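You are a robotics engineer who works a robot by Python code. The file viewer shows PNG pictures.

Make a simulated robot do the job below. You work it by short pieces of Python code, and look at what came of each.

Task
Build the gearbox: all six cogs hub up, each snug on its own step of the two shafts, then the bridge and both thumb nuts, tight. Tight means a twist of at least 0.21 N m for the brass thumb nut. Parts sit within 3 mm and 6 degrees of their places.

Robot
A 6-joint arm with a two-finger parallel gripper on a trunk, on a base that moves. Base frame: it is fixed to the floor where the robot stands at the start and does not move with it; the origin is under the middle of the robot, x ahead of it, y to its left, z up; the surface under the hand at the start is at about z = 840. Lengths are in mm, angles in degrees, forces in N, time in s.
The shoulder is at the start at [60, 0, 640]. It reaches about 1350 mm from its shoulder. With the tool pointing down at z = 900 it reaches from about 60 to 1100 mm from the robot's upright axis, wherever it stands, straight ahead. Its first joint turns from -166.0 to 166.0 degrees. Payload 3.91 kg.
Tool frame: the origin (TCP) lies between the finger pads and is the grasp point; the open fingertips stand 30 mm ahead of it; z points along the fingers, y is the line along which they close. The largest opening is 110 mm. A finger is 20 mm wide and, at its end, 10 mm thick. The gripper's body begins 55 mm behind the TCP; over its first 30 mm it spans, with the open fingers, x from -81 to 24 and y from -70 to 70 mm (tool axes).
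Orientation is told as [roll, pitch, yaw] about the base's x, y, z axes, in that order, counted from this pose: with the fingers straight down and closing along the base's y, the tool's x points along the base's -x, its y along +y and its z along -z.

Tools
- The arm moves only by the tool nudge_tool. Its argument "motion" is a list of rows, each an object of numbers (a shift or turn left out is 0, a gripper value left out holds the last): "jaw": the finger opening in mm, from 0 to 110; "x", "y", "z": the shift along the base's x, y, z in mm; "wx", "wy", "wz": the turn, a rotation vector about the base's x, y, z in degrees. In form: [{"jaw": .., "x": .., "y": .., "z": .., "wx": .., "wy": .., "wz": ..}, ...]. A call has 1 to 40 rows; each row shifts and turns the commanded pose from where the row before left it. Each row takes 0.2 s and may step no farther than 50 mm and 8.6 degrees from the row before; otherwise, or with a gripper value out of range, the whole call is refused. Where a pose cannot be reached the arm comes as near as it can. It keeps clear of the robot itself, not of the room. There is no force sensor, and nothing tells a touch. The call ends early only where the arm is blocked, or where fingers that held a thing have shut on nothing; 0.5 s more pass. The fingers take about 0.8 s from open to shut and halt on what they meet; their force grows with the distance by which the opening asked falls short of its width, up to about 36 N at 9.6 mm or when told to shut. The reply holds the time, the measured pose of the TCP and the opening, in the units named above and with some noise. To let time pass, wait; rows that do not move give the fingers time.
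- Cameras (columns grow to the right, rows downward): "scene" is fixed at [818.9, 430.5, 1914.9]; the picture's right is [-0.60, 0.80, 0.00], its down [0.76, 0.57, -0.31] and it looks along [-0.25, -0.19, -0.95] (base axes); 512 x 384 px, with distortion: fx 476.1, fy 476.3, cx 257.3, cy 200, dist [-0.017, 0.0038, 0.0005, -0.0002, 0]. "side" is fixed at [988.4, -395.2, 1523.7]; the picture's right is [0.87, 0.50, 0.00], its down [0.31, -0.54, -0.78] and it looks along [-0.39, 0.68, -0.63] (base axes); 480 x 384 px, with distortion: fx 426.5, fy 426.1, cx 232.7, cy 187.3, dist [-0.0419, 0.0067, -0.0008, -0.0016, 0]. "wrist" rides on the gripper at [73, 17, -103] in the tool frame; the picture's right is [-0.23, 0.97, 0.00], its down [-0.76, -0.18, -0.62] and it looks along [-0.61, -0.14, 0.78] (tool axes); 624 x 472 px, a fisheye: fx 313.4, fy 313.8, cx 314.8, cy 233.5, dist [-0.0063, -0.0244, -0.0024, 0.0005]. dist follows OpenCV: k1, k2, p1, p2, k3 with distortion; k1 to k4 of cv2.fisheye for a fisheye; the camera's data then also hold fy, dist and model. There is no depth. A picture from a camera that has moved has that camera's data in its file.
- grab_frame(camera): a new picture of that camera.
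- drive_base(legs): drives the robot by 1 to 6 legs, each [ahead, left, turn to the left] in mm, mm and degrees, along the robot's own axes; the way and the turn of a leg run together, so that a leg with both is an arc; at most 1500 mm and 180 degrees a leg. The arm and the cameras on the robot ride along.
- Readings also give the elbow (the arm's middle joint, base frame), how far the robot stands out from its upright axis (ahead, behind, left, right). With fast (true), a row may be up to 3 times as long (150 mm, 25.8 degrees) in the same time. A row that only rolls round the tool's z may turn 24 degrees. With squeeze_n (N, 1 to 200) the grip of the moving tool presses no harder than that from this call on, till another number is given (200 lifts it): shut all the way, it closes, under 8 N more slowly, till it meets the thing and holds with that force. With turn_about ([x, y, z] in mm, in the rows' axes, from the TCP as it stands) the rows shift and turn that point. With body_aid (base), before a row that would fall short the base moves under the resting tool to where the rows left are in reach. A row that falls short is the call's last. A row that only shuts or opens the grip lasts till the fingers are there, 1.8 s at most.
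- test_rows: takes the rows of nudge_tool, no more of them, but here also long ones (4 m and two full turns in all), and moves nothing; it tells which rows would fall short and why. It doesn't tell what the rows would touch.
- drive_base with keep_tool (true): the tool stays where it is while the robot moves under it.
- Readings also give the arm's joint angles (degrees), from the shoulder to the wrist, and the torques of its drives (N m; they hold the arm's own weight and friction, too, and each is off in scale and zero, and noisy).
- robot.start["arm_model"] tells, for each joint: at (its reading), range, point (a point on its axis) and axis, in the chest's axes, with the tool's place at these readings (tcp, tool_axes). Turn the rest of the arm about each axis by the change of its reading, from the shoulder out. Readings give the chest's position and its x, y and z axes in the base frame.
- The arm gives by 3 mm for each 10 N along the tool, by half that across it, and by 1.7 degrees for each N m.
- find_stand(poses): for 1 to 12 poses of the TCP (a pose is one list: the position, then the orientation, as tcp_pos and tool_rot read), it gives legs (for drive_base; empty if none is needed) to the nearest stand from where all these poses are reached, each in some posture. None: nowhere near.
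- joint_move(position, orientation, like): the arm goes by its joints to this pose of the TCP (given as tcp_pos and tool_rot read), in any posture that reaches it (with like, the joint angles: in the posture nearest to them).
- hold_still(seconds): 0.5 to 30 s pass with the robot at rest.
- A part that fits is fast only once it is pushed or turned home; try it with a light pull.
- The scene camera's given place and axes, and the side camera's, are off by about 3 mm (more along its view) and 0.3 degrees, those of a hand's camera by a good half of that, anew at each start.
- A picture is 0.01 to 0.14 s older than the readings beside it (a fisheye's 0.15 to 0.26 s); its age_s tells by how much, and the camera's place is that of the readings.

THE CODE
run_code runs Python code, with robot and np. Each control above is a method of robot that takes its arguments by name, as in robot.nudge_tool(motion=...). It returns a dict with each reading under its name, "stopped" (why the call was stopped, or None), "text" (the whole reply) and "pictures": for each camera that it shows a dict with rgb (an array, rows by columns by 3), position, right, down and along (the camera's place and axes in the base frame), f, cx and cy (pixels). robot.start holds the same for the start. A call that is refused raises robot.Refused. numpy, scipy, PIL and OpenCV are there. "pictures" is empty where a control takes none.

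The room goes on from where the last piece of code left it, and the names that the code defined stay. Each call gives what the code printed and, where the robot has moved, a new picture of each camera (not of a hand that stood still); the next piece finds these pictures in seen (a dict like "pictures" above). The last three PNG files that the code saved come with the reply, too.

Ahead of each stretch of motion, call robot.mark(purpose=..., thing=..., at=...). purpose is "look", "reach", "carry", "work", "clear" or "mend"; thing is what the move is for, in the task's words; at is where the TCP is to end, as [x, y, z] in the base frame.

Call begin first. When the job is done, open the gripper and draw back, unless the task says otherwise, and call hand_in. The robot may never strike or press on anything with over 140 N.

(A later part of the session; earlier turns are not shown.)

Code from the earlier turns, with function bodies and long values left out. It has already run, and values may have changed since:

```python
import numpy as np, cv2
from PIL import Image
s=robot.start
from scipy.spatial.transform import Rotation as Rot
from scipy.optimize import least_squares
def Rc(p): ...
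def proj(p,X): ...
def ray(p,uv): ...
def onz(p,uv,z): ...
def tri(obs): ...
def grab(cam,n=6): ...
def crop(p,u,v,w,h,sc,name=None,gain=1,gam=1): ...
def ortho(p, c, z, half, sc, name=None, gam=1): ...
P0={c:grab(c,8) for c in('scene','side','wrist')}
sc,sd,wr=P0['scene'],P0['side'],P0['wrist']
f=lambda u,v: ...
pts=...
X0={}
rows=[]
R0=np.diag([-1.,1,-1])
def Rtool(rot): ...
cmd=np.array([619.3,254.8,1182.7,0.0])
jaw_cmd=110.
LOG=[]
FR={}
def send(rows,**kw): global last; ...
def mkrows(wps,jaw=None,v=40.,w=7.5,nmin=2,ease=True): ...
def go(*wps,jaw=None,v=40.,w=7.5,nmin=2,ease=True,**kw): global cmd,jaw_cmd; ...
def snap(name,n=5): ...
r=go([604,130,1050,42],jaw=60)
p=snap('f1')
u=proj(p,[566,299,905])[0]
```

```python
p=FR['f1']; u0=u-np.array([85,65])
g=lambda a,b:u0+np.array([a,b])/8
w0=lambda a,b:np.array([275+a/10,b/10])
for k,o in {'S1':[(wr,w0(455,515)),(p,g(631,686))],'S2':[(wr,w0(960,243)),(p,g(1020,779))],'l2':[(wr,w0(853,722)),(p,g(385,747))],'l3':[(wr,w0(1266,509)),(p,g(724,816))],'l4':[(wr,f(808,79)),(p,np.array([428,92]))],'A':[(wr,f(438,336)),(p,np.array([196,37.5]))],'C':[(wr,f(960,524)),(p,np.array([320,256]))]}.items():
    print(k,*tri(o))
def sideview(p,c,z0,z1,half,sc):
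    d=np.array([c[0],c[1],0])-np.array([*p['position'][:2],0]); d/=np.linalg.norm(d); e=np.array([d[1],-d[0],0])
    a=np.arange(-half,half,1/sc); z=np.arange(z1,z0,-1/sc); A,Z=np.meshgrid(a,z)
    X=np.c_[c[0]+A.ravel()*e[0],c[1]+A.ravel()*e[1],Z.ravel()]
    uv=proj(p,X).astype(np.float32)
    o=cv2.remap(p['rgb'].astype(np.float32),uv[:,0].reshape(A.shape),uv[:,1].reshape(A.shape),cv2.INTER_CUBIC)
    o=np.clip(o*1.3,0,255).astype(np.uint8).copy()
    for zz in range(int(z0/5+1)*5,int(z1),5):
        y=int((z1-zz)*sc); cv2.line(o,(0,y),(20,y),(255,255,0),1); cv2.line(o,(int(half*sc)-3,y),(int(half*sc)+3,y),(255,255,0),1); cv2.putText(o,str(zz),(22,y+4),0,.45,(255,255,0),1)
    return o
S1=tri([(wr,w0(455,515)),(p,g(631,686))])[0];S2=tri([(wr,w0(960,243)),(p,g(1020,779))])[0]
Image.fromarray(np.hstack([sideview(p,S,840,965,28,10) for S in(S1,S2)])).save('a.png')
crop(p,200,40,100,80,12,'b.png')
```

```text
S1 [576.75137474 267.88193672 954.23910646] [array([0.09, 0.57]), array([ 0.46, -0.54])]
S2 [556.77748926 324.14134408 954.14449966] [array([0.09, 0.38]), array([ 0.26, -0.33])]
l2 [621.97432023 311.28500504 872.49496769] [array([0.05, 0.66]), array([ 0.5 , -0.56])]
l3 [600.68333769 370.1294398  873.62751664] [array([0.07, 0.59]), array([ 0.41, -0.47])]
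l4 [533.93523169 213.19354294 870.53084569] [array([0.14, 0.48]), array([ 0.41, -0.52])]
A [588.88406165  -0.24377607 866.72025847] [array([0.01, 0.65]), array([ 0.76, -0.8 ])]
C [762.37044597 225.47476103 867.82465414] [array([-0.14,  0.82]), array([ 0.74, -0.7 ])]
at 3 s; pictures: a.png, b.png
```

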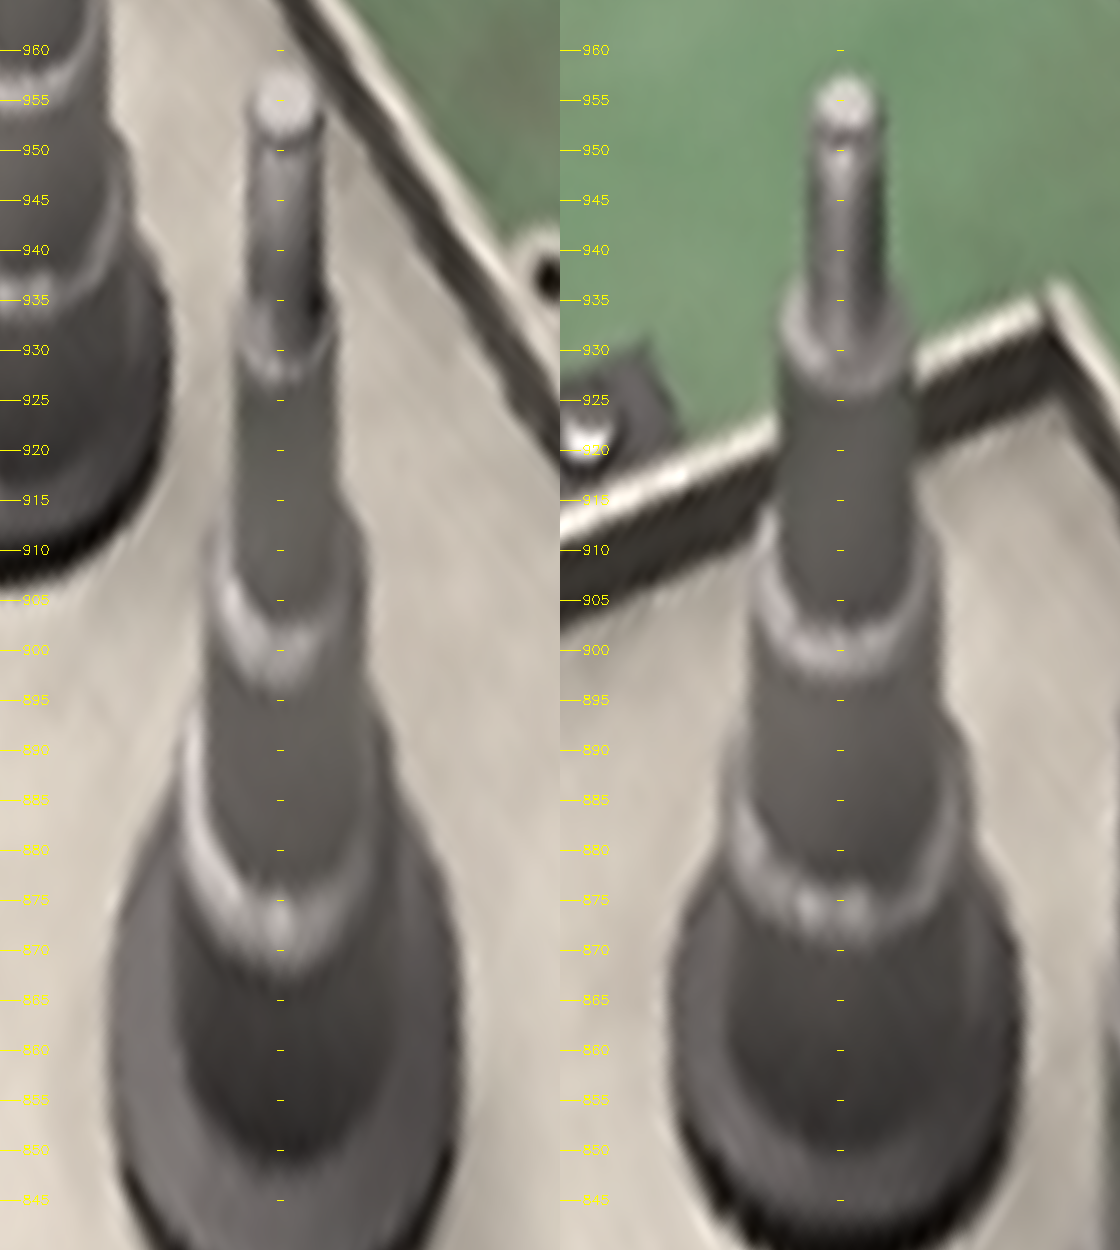

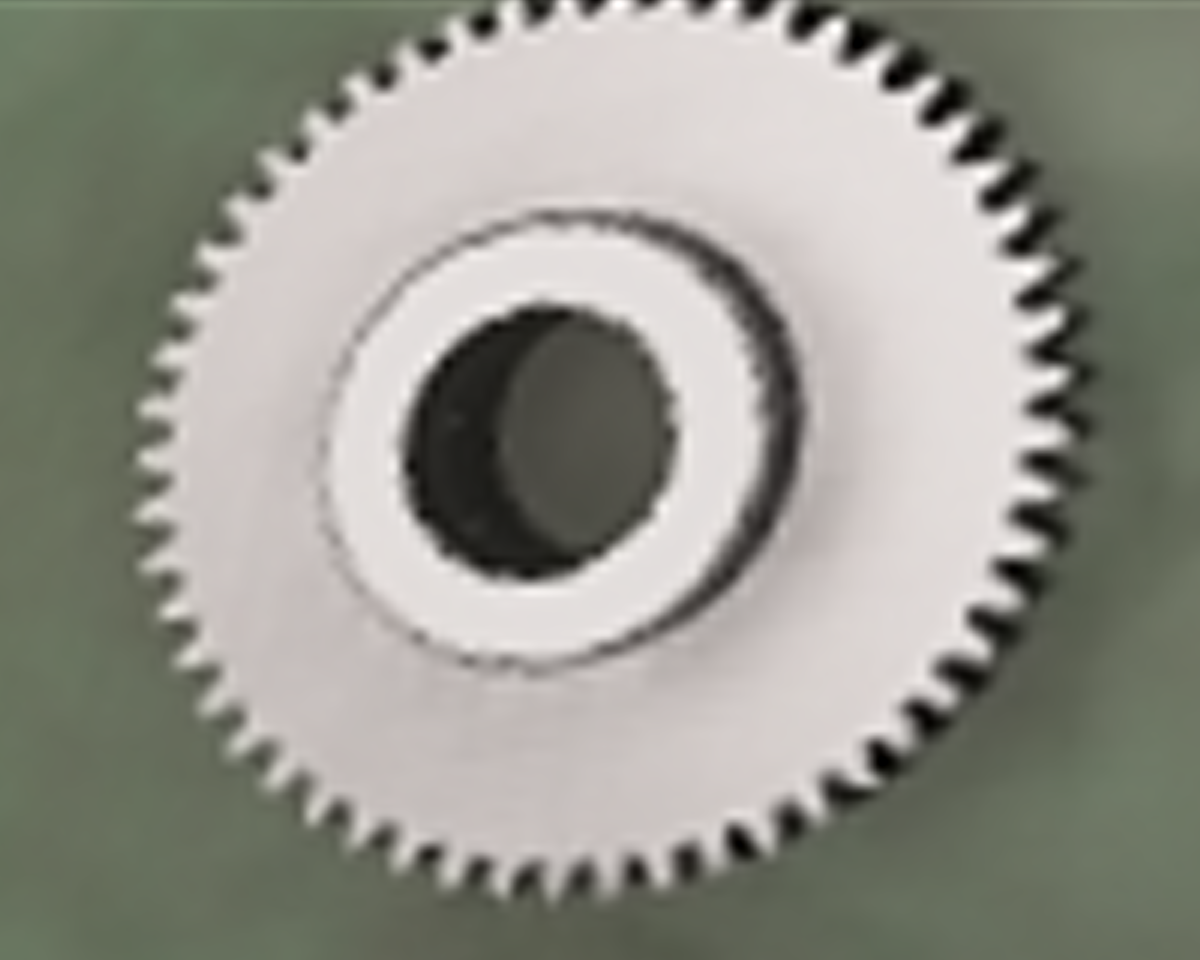

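```python
r=go([592,8,940,77],[591,1,914,80],jaw=60)
p=snap('A_hover')
crop(p,312,160,300,240,4,'a.png')
```

```text
t 4.9 cmd [591.   1. 914.  80.] pos [590.7, 1.5, 913.0] rot [0.0, -0.1, 80.1] w 59.5 tq [-1.33, -14.27, -1.45, -25.51, 0.3, -0.26, -0.05] stop None
at 5 s; pictures: scene, wrist, side, a.png
```

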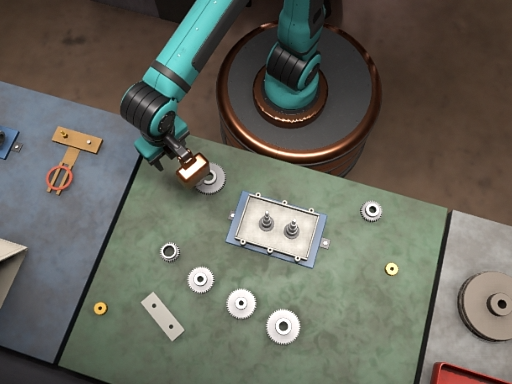

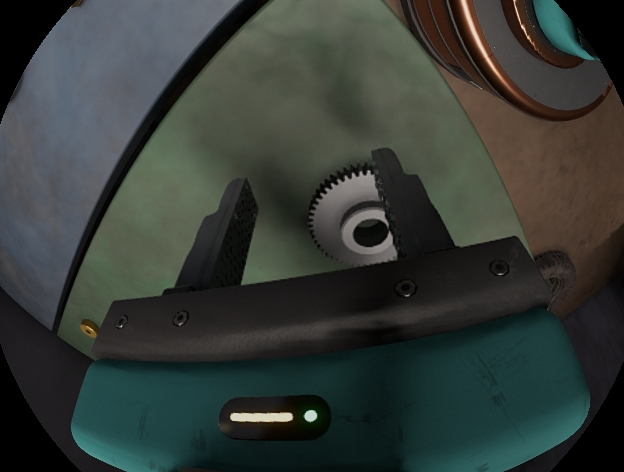

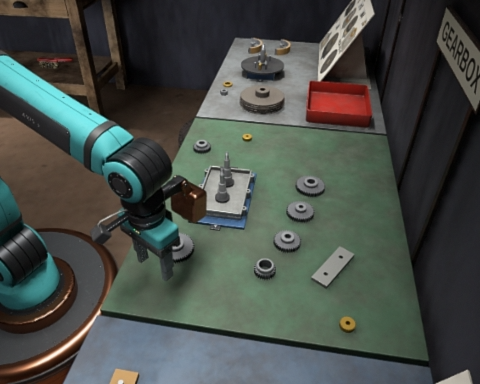

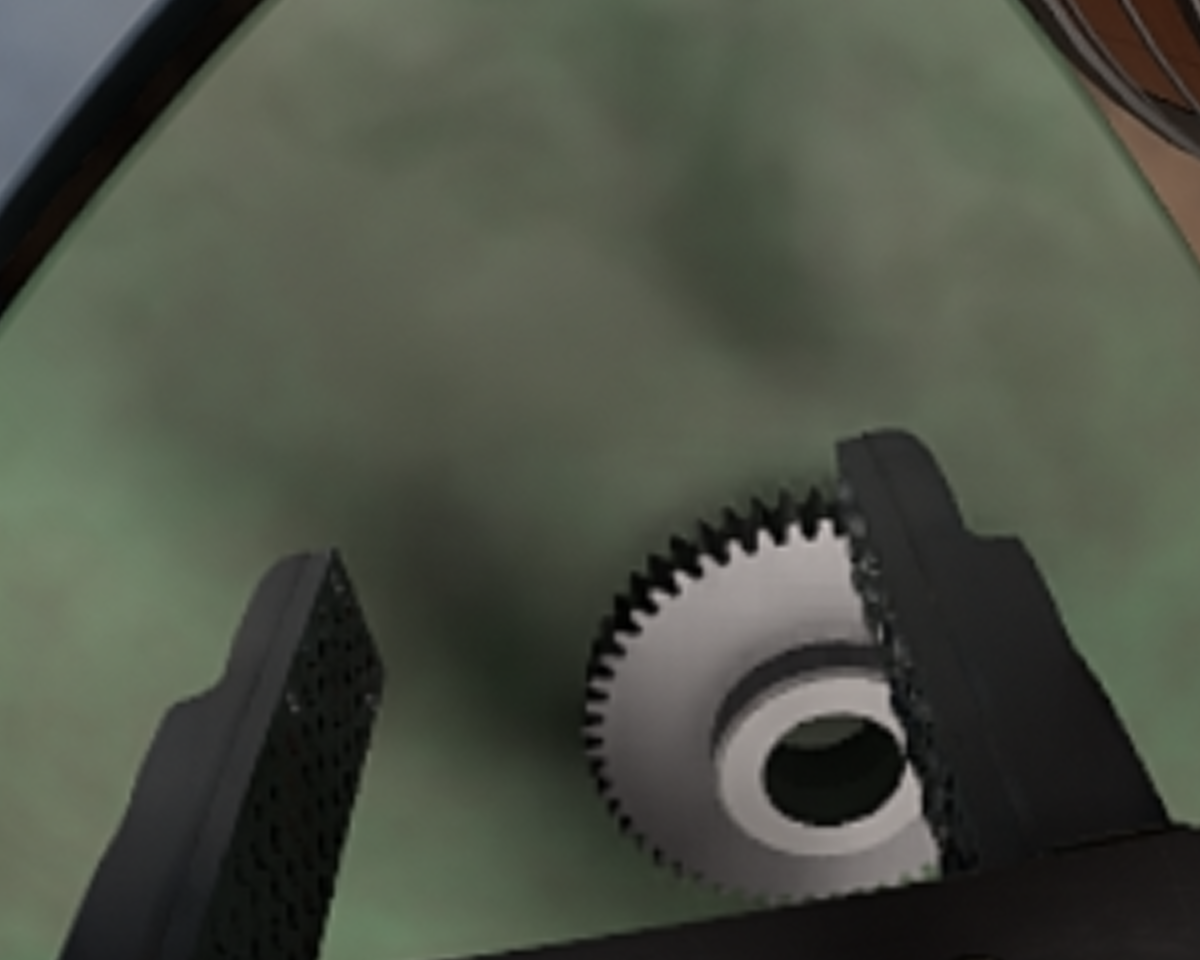

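```python
P1={c:grab(c,6) for c in('scene','side')}
p2=grab('wrist',3)
print(np.abs(p2['rgb']-p['rgb']).mean())
print(onz(p,[162+833/4,40+771/4],865), onz(P1['scene'],[209,176.5],865))
d=[np.clip(np.abs(P1[c]['rgb']-P0[c]['rgb'])*3,0,255).astype(np.uint8) for c in P1]
Image.fromarray(np.hstack(d)).resize((1984,768)).save('a.png')
crop(P1['side'],170,245,120,100,8,'b.png')
# finger corners in the tool frame
Rt=Rtool(p['rot'])
for c in([10,-29.75,30],[-10,-29.75,30],[10,29.75,30]): print(c,(proj(p,p['tcp']+Rt@np.array(c))[0]-[162,40])*4)
print(Rt.T@(p['position']-p['tcp']), Rc(p)@Rt)
```

```text
3.9753394
[[575.1928585  58.5134948 865.       ]] [[562.65679778  96.40331252 865.        ]]
[10, -29.75, 30] [341.04851538 549.37977903]
[-10, -29.75, 30] [392.71774612 679.81389713]
[10, 29.75, 30] [824.56659755 445.3356419 ]
[  72.39710764   18.5986097  -103.92651501] [[-0.22894782  0.97345748 -0.00230041]
 [-0.76009011 -0.1802906  -0.62437434]
 [-0.60828955 -0.14118542  0.78116285]]
at 5 s; pictures: a.png, b.png
```

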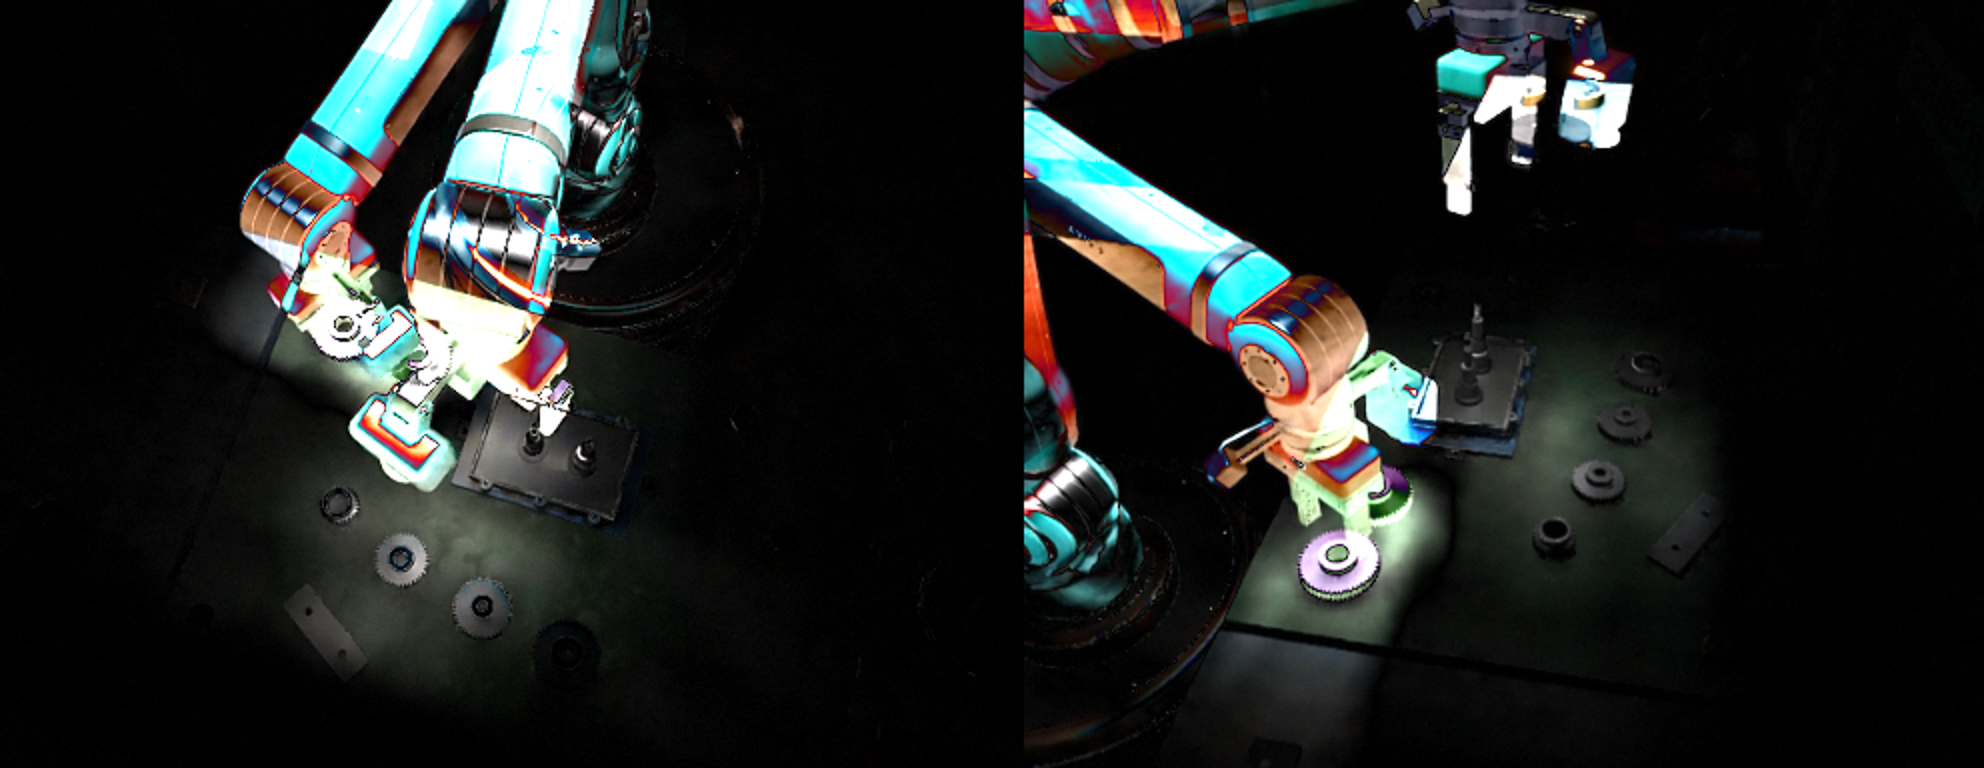

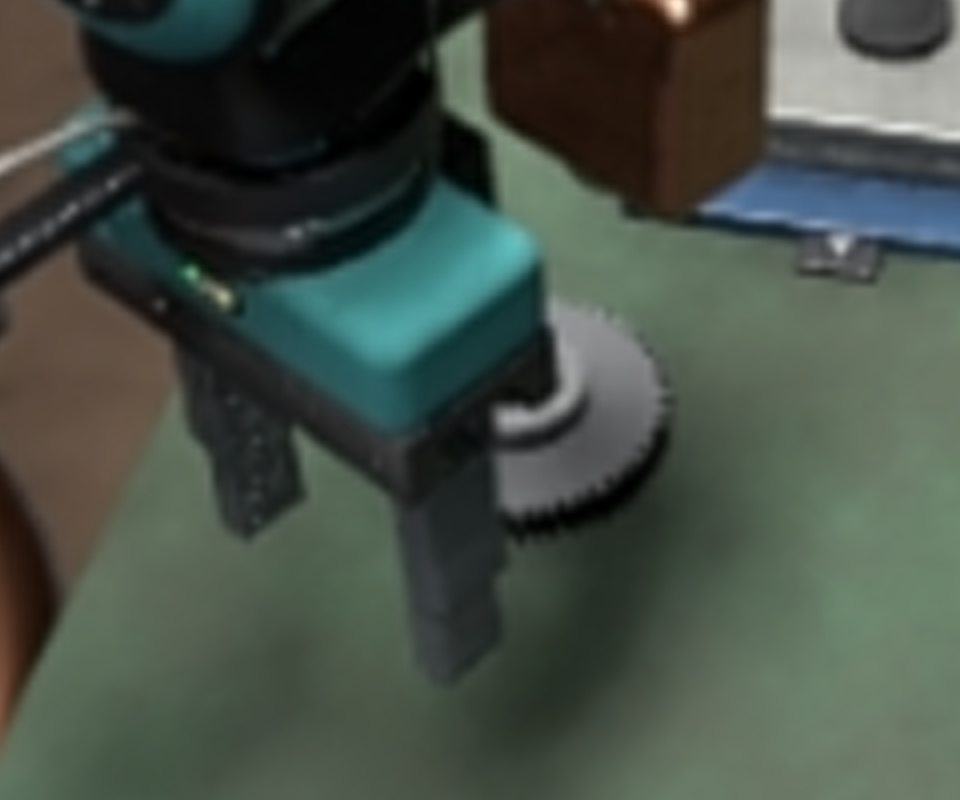

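```python
import time
a=grab('scene',3); time.sleep(1.0); b=grab('scene',3); p2=snap('A_hover',4)
print(np.abs(a['rgb']-b['rgb'])[160:200,190:230].mean(), np.abs(a['rgb']-P1['scene']['rgb'])[160:200,190:230].mean())
Image.fromarray(np.hstack([ortho(q,[565,90],865,80,4) for q in (P1['scene'],b,p2)])).save('a.png')
crop(p2,312,236,624,472,2,'b.png')
```

```text
0.48354167 0.4218751
at 5 s; pictures: a.png, b.png
```

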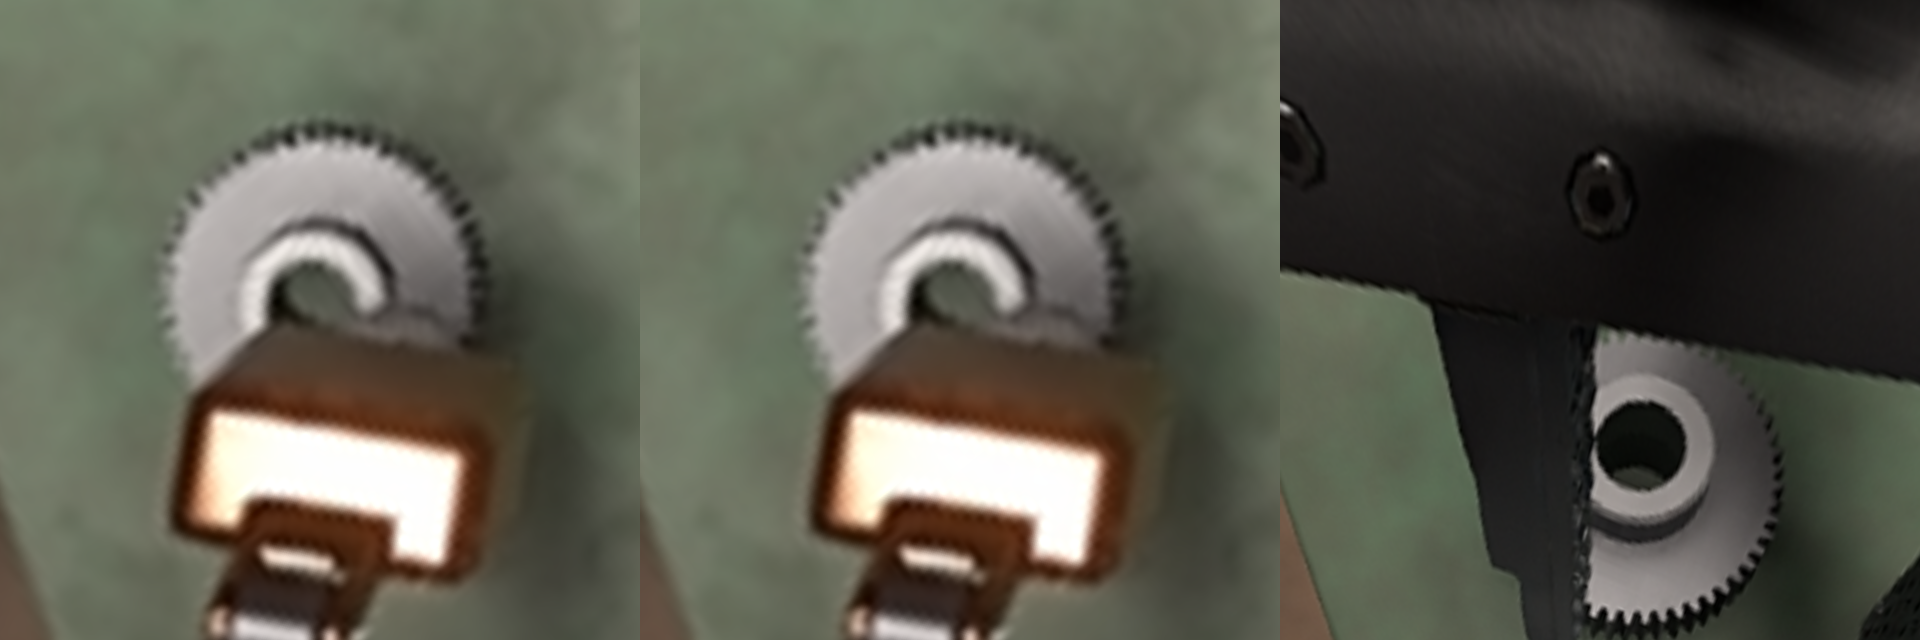

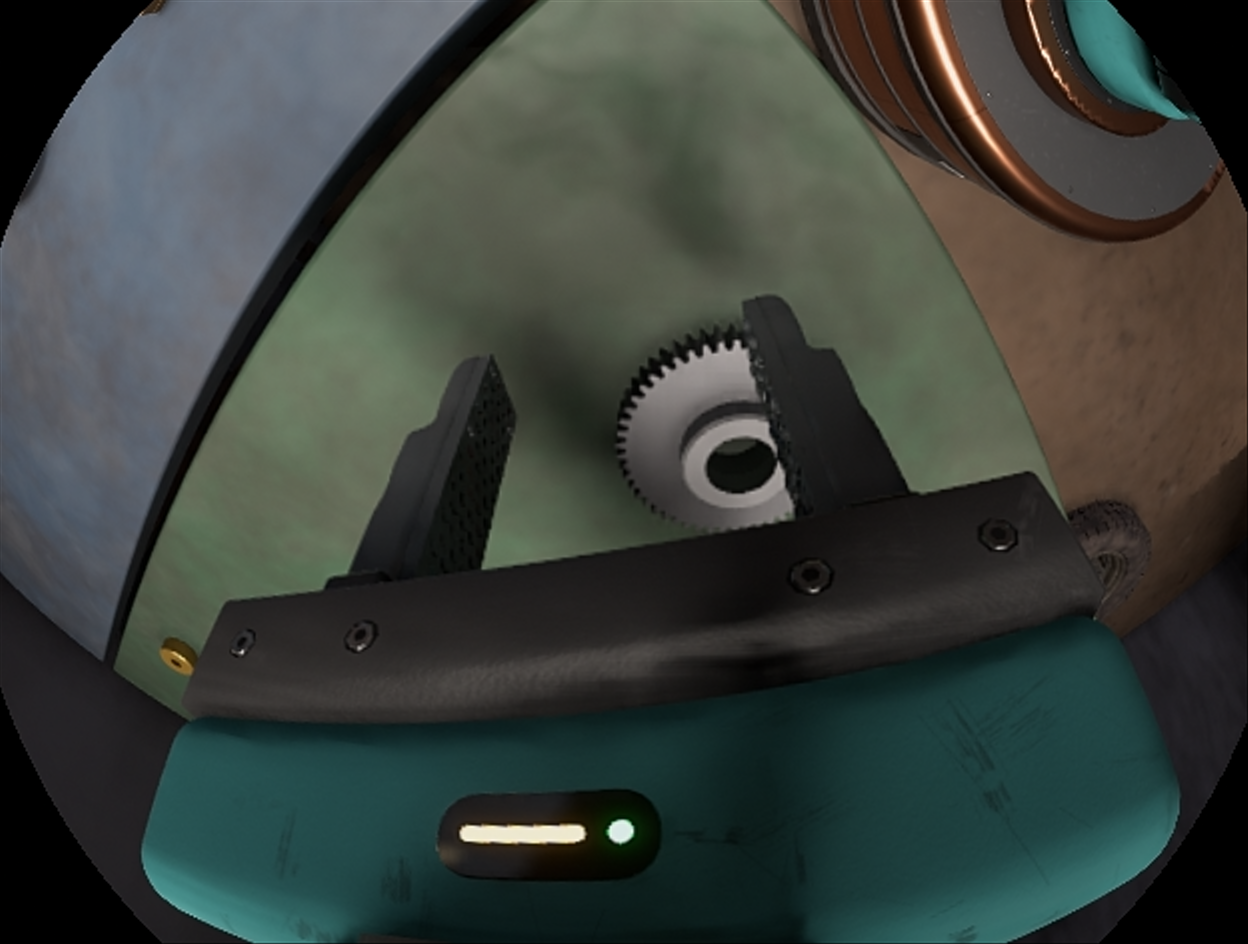

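```python
def go(*wps,jaw=None,v=40.,w=7.5,nmin=2,ease=True,settle=0,pre=None,**kw):
    global cmd,jaw_cmd
    rows,end=mkrows(wps,jaw,v,w,nmin,ease)
    rows=(pre or [])+rows+[dict(x=0.) for _ in range(settle)]
    old=cmd.copy(); cmd=end.copy()
    try: r=send(rows,**kw)
    except robot.Refused: cmd=old; raise
    if jaw is not None: jaw_cmd=jaw
    return r
robot.mark(purpose='reach',thing='largest cog',at=[563,95,886])
r=go([563,95,914,80],settle=2)
p=snap('A_hover')
crop(p,312,160,300,240,4,'a.png')
```

```text
t 6.5 cmd [563.  95. 914.  80.] pos [560.7, 94.3, 916.0] rot [0.1, 0.0, 79.9] w 59.5 tq [-0.26, -12.9, -1.39, -26.35, 0.33, -0.14, -0.09] stop None
at 6 s; pictures: scene, wrist, side, a.png
```

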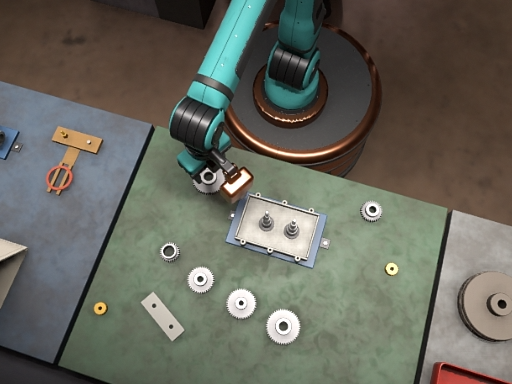

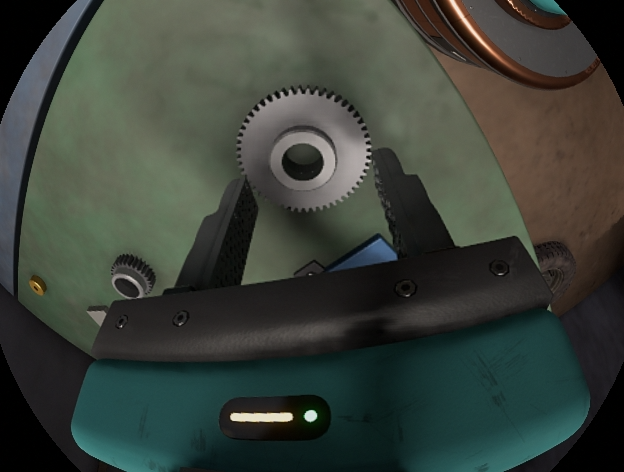

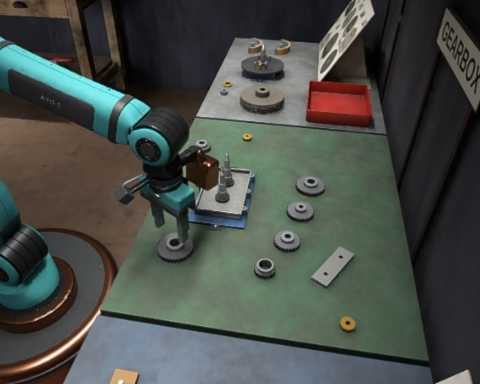

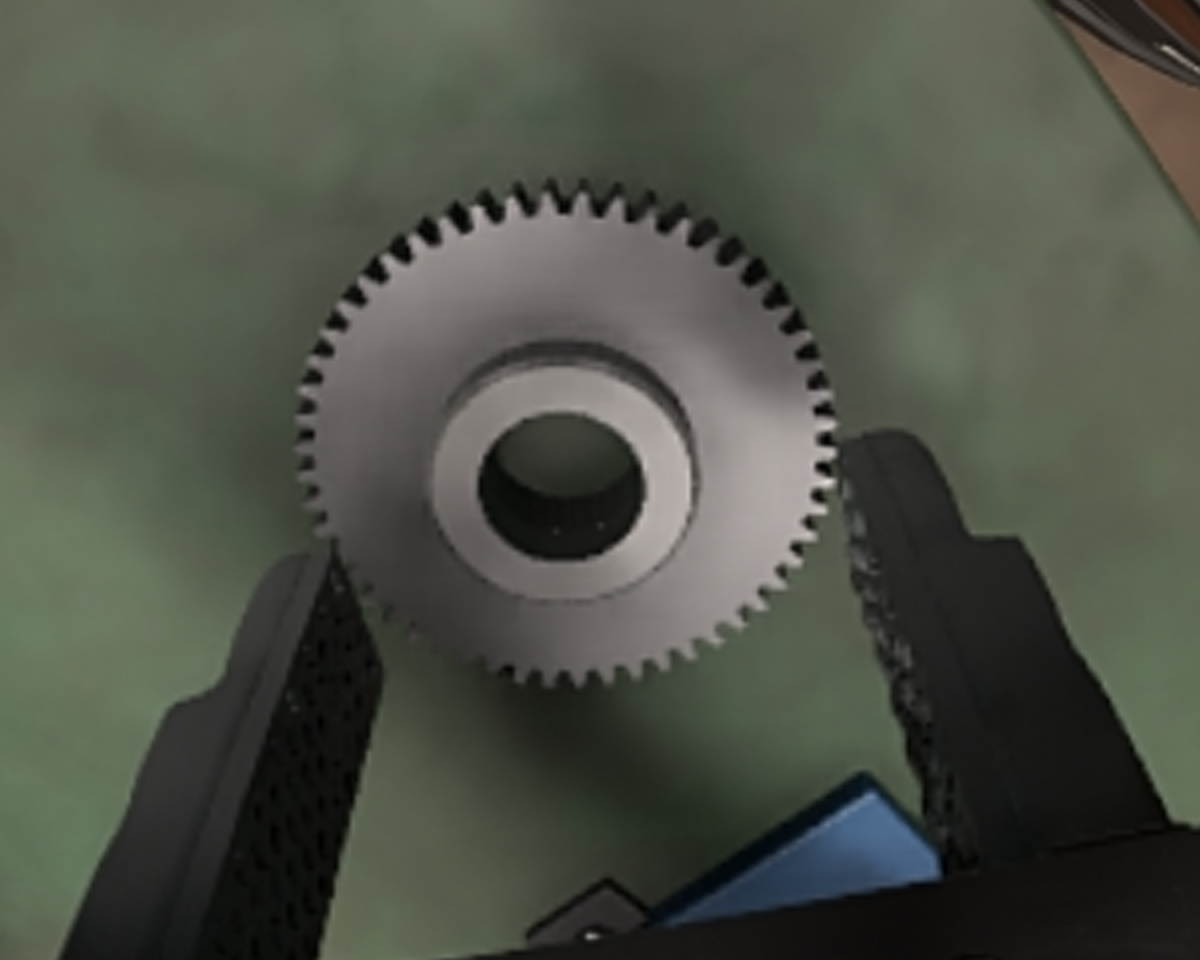

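```python
from scipy.ndimage import map_coordinates, gaussian_filter1d
def gray(p):
    if 'g' not in p: p['g']=p['rgb'].astype(float).mean(2)
    return p['g']
def samp(p,X,im=None):
    uv=proj(p,X.reshape(-1,3)); return map_coordinates(gray(p) if im is None else im,[uv[:,1],uv[:,0]],order=3,mode='nearest').reshape(X.shape[:-1])
def edges(p,c,z,r,sign,dr=2.0,angs=None,thr=4):
    if angs is None: angs=np.arange(0,360,4.)
    a=np.radians(angs); rr=np.arange(r-dr,r+dr,.05)
    X=np.stack([c[0]+np.outer(np.cos(a),rr),c[1]+np.outer(np.sin(a),rr),np.full((len(a),len(rr)),z)],-1)
    I=samp(p,X); G=gaussian_filter1d(I,3,axis=1,order=1)/.05
    G=G*sign if sign else np.abs(G)
    k=G.argmax(1); i=np.arange(len(a)); ok=(k>2)&(k<len(rr)-3)&(G[i,k]>thr)
    return X[i,k][ok]
def fitc(p,c,z,r,sign,dr=2.0,angs=None,fixr=False,thr=4):
    c=np.array(c[:2],float)
    for d in(dr,min(dr,1.0),min(dr,.7)):
        E=edges(p,c,z,r,sign,d,angs,thr)
        fn=lambda q:np.hypot(E[:,0]-q[0],E[:,1]-q[1])-(r if fixr else q[2])
        o=least_squares(fn,[*c,r],loss='cauchy',f_scale=.12); c=o.x[:2]
        if not fixr: r=o.x[2]
    return dict(c=c,d=2*r,n=len(E),mad=np.median(np.abs(o.fun)),uv=proj(p,[*c,z])[0])
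def show(t,o): print(t,{k:np.round(v,2) for k,v in o.items()})
def teeth(p,c,z,r,Ns=range(20,60),angs=None):
    if angs is None: angs=np.arange(0,360,.25)
    a=np.radians(angs); I=samp(p,np.c_[c[0]+r*np.cos(a),c[1]+r*np.sin(a),np.full(len(a),z)])
    I=I-gaussian_filter1d(I,40,mode='nearest')
    F={N:np.mean(I*np.exp(1j*N*a)) for N in Ns}; N=max(F,key=lambda n:abs(F[n]))
    return N,round(abs(F[N]),1),round(np.degrees(np.angle(F[N]))/N%(360/N),2)
for k,q in FR.items():
    Rt=Rtool([0,0,q['cmd'][3]]); print(k,'cam in cmd frame',(Rt.T@(q['position']-q['cmd'][:3])).round(2),'in read frame',(Rtool(q['rot']).T@(q['position']-q['tcp'])).round(2), (Rc(q)@Rt).round(4).ravel())
c=onz(p,[162+561/4,40+486/4],865)[0]; print(c)
b=fitc(p,c,865,11.2,1); show('bore',b)
show('hub',fitc(p,b['c'],865,18,-1,1.2))
for z in(838,840,842,844): show('bottom %d'%z,fitc(p,b['c'],z,b['d']/2,-1,2,np.arange(20,120,3.),fixr=True))
Image.fromarray(np.hstack([ortho(p,b['c'],z,45,10) for z in(865,854)])).save('a.png')
print(teeth(p,b['c'],854,39))
```

```text
f0 cam in cmd frame [  73.    15.3 -102.7] in read frame [  73.18   15.12 -102.6 ] [-0.2277  0.9738  0.0032 -0.7625 -0.1763 -0.6225 -0.6056 -0.1441  0.7826]
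f1 cam in cmd frame [  75.34   17.65 -105.8 ] in read frame [  72.58   16.7  -104.15] [-0.2288  0.9734 -0.0005 -0.7635 -0.1799 -0.6202 -0.6039 -0.1415  0.7845]
A_hover cam in cmd frame [  73.36   19.25 -106.5 ] in read frame [  72.3    17.17 -104.47] [-0.2271  0.9738  0.0006 -0.7622 -0.1773 -0.6227 -0.6061 -0.1419  0.7825]
[566.61204311  91.11005926 865.        ]
bore {'c': array([566.79,  91.51]), 'd': np.float64(22.88), 'n': np.int64(90), 'mad': np.float64(0.06), 'uv': array([302.25, 162.18])}
hub {'c': array([566.75,  91.43]), 'd': np.float64(35.54), 'n': np.int64(90), 'mad': np.float64(0.1), 'uv': array([302.25, 162.02])}
bottom 838 {'c': array([566.91,  89.57]), 'd': np.float64(22.88), 'n': np.int64(16), 'mad': np.float64(0.23), 'uv': array([302.34, 141.13])}
bottom 840 {'c': array([567.68,  93.18]), 'd': np.float64(22.88), 'n': np.int64(34), 'mad': np.float64(0.11), 'uv': array([303.47, 147.68])}
bottom 842 {'c': array([567.21,  92.3 ]), 'd': np.float64(22.88), 'n': np.int64(34), 'mad': np.float64(0.1), 'uv': array([303.48, 147.46])}
bottom 844 {'c': array([566.77,  91.4 ]), 'd': np.float64(22.88), 'n': np.int64(34), 'mad': np.float64(0.1), 'uv': array([303.43, 147.22])}
(52, np.float64(11.4), np.float64(6.81))
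at 6 s; pictures: a.png
```

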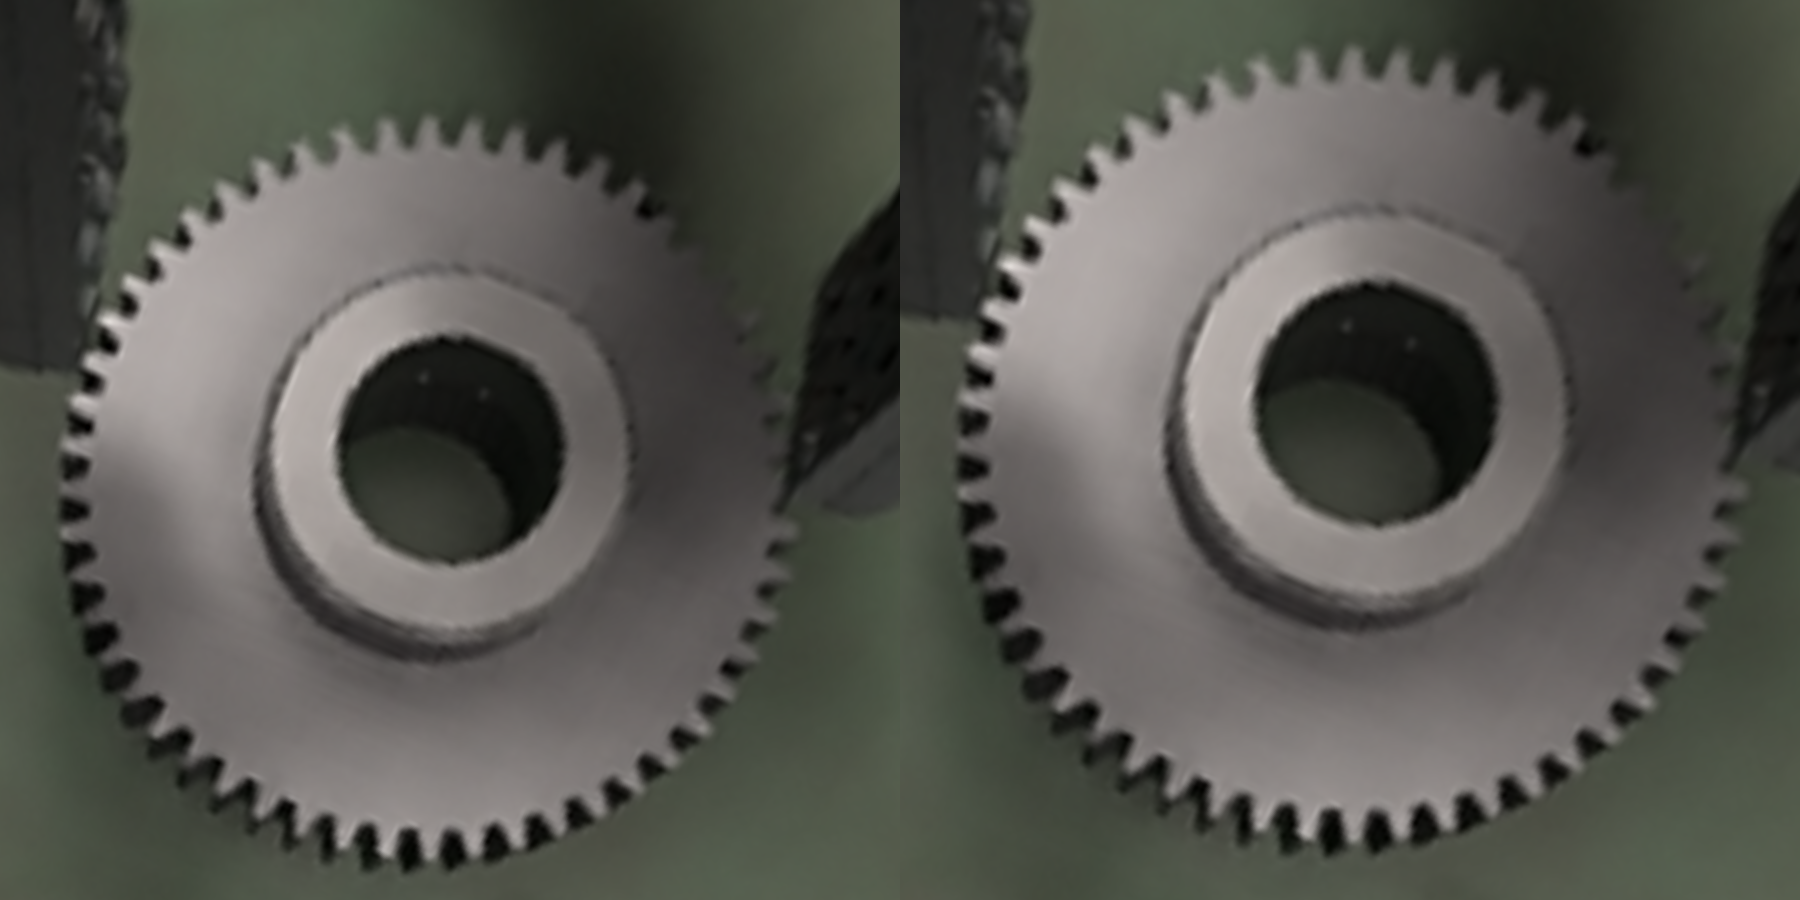

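```python
def camtool(p,t=(73,17,-103)):
    # camera expressed in a hand frame H: origin TCP, axes = base axes at yaw 0
    q={k:v for k,v in p.items()}
    q['position']=R0@np.array(t,float); M=RCT@R0
    q['right'],q['down'],q['along']=M; return q
RCT=Rot.from_matrix([Rc(q)@Rtool(q['rot']) for q in FR.values()]).mean().as_matrix(); print(RCT)
ims=[]
for k in('f0','A_hover'):
    q=camtool(FR[k]); w=q['w']/2; row=[]
    for sg in(-1,1):
        C=np.array([[x,sg*w,z] for x,z in((-10,0),(-10,-30),(10,-30),(10,0))]); uv=proj(q,C); m=uv[1:3].mean(0)
        o=crop(q,m[0],m[1],60,60,12,gam=.6).copy()
        for a in uv: cv2.circle(o,tuple(int(x) for x in (a-m+30)*12),4,(255,0,0),-1)
        print(k,sg,m-30); row.append(o)
    ims.append(np.hstack(row))
Image.fromarray(np.vstack(ims)).save('a.png')
```

```text
[[-0.22676539  0.97394917  0.00068505]
 [-0.7618564  -0.17694537 -0.62310927]
 [-0.60675554 -0.14182153  0.78213449]]
f0 -1 [183.16432188 175.43829216]
f0 1 [395.05084587 132.91520179]
A_hover -1 [227.19268728 165.19825795]
A_hover 1 [345.18910148 141.38181335]
at 6 s; pictures: a.png
```

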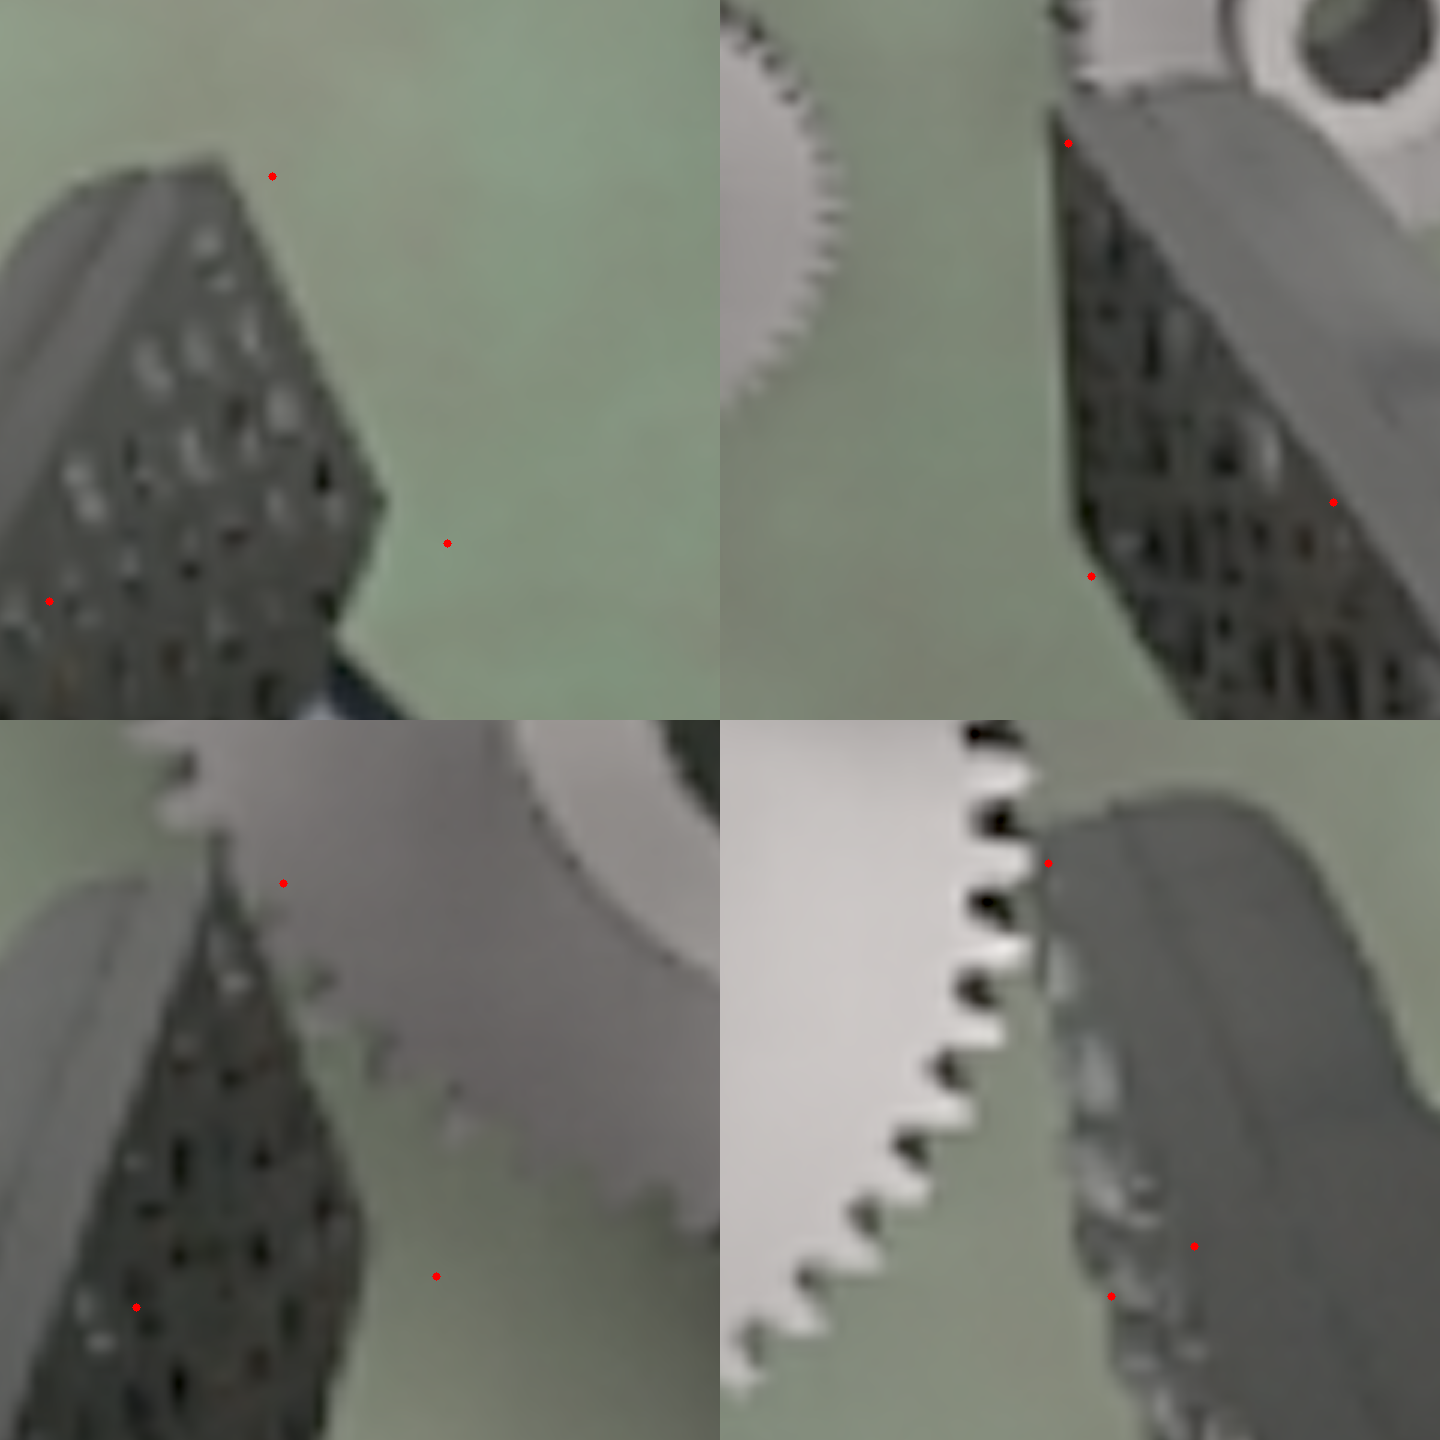

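```python
O={('f0',-1):[183.164,175.438],('f0',1):[395.051,132.915],('A_hover',-1):[227.193,165.198],('A_hover',1):[345.189,141.382]}
obs=[('f0',-1,-10,(222,160)),('f0',-1,10,(387,500)),('f0',1,-10,(1050-720,106)),('f0',1,10,(1074-720,527)),
('A_hover',-1,-10,(220,860-720)),('A_hover',-1,10,(370,1232-720)),('A_hover',1,-10,(1040-720,832-720)),('A_hover',1,10,(1078-720,1255-720))]
def res(x):
    o=[]
    for k,sg,xx,uv in obs:
        q=camtool(FR[k],x[:3]); o+=list(proj(q,[xx*x[4]/10,sg*(q['w']/2+x[3]),-30])[0]-(np.array(O[k,sg])+np.array(uv)/12))
    return o
o=least_squares(res,[73,17,-103,0,10]); print(o.x.round(2),np.round(o.fun,2)); TC=o.x[:3]
q=camtool(p,TC)
def fitteeth(p,c,z,N,angs=None,rp=None):
    # centre from tooth phase + radius from duty profile
    if angs is None: angs=np.arange(0,360,.25)
    rp=rp or .75*N; a=np.radians(angs)
    def F(cc,r):
        I=samp(p,np.c_[cc[0]+r*np.cos(a),cc[1]+r*np.sin(a),np.full(len(a),z)])
        sg=360/N/.25
        I=I-gaussian_filter1d(I,sg,mode='nearest'); I/=np.sqrt(gaussian_filter1d(I*I,sg,mode='nearest')+16)
        return np.mean(I*np.exp(1j*N*a))
    from scipy.optimize import minimize
    o=minimize(lambda cc:-abs(sum(F(cc,rp+d) for d in(-.8,0,.6))),c[:2],method='Nelder-Mead',options=dict(xatol=.01,fatol=1e-5,initial_simplex=np.array(c[:2])+np.array([[0,0],[.4,0],[0,.4]])))
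    Fv=sum(F(o.x,rp+d) for d in(-.8,0,.6))/3
    return dict(c=o.x,amp=abs(Fv),ph=np.degrees(np.angle(Fv))/N%(360/N))
for z in(-50,-52,-54):
    c=onz(q,[302.25,162.18],z)[0]; b=fitc(q,c,z,11.4,1); show('bore %d'%z,b)
for dz in(10,11,12): show('teeth %d'%dz,fitteeth(q,b['c'],z-dz,52))
# radial profile of teeth
c=b['c']; a=np.radians(np.arange(0,360,.25))
for r_ in np.arange(36,42,.4):
    I=samp(q,np.c_[c[0]+r_*np.cos(a),c[1]+r_*np.sin(a),np.full(len(a),z-11)])
    m=(np.abs(np.cos(a))<.35); I=I-gaussian_filter1d(I,30); print(round(r_,1),abs(np.mean((I*np.exp(52j*a))[m])).round(1),end=' | ')
ortho(q,c,z-11,45,15,'a.png');
```

```text
[  71.34   18.45 -103.82    0.96    9.52] [-0.24 -0.29  0.02  0.51 -0.13  0.34 -0.06 -0.16  0.27  0.21  0.09  0.43 -0.97 -0.12  1.06 -0.86]
bore -50 {'c': array([-1.41, -4.89]), 'd': np.float64(22.64), 'n': np.int64(90), 'mad': np.float64(0.05), 'uv': array([302.25, 162.18])}
bore -52 {'c': array([-0.5 , -5.19]), 'd': np.float64(22.93), 'n': np.int64(90), 'mad': np.float64(0.05), 'uv': array([302.25, 162.18])}
bore -54 {'c': array([ 0.4, -5.5]), 'd': np.float64(23.22), 'n': np.int64(90), 'mad': np.float64(0.05), 'uv': array([302.25, 162.17])}
teeth 10 {'c': array([ 0.66, -5.55]), 'amp': np.float64(0.57), 'ph': np.float64(3.24)}
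teeth 11 {'c': array([ 1.08, -5.68]), 'amp': np.float64(0.59), 'ph': np.float64(3.24)}
teeth 12 {'c': array([ 1.5 , -5.82]), 'amp': np.float64(0.6), 'ph': np.float64(3.23)}
36.0 0.5 | 36.4 0.5 | 36.8 5.7 | 37.2 13.1 | 37.6 17.4 | 38.0 18.2 | 38.4 18.0 | 38.8 17.5 | 39.2 15.9 | 39.6 12.1 | 40.0 6.8 | 40.4 2.7 | 40.8 0.6 | 41.2 0.5 | 41.6 0.7 |
at 6 s; pictures: a.png
```

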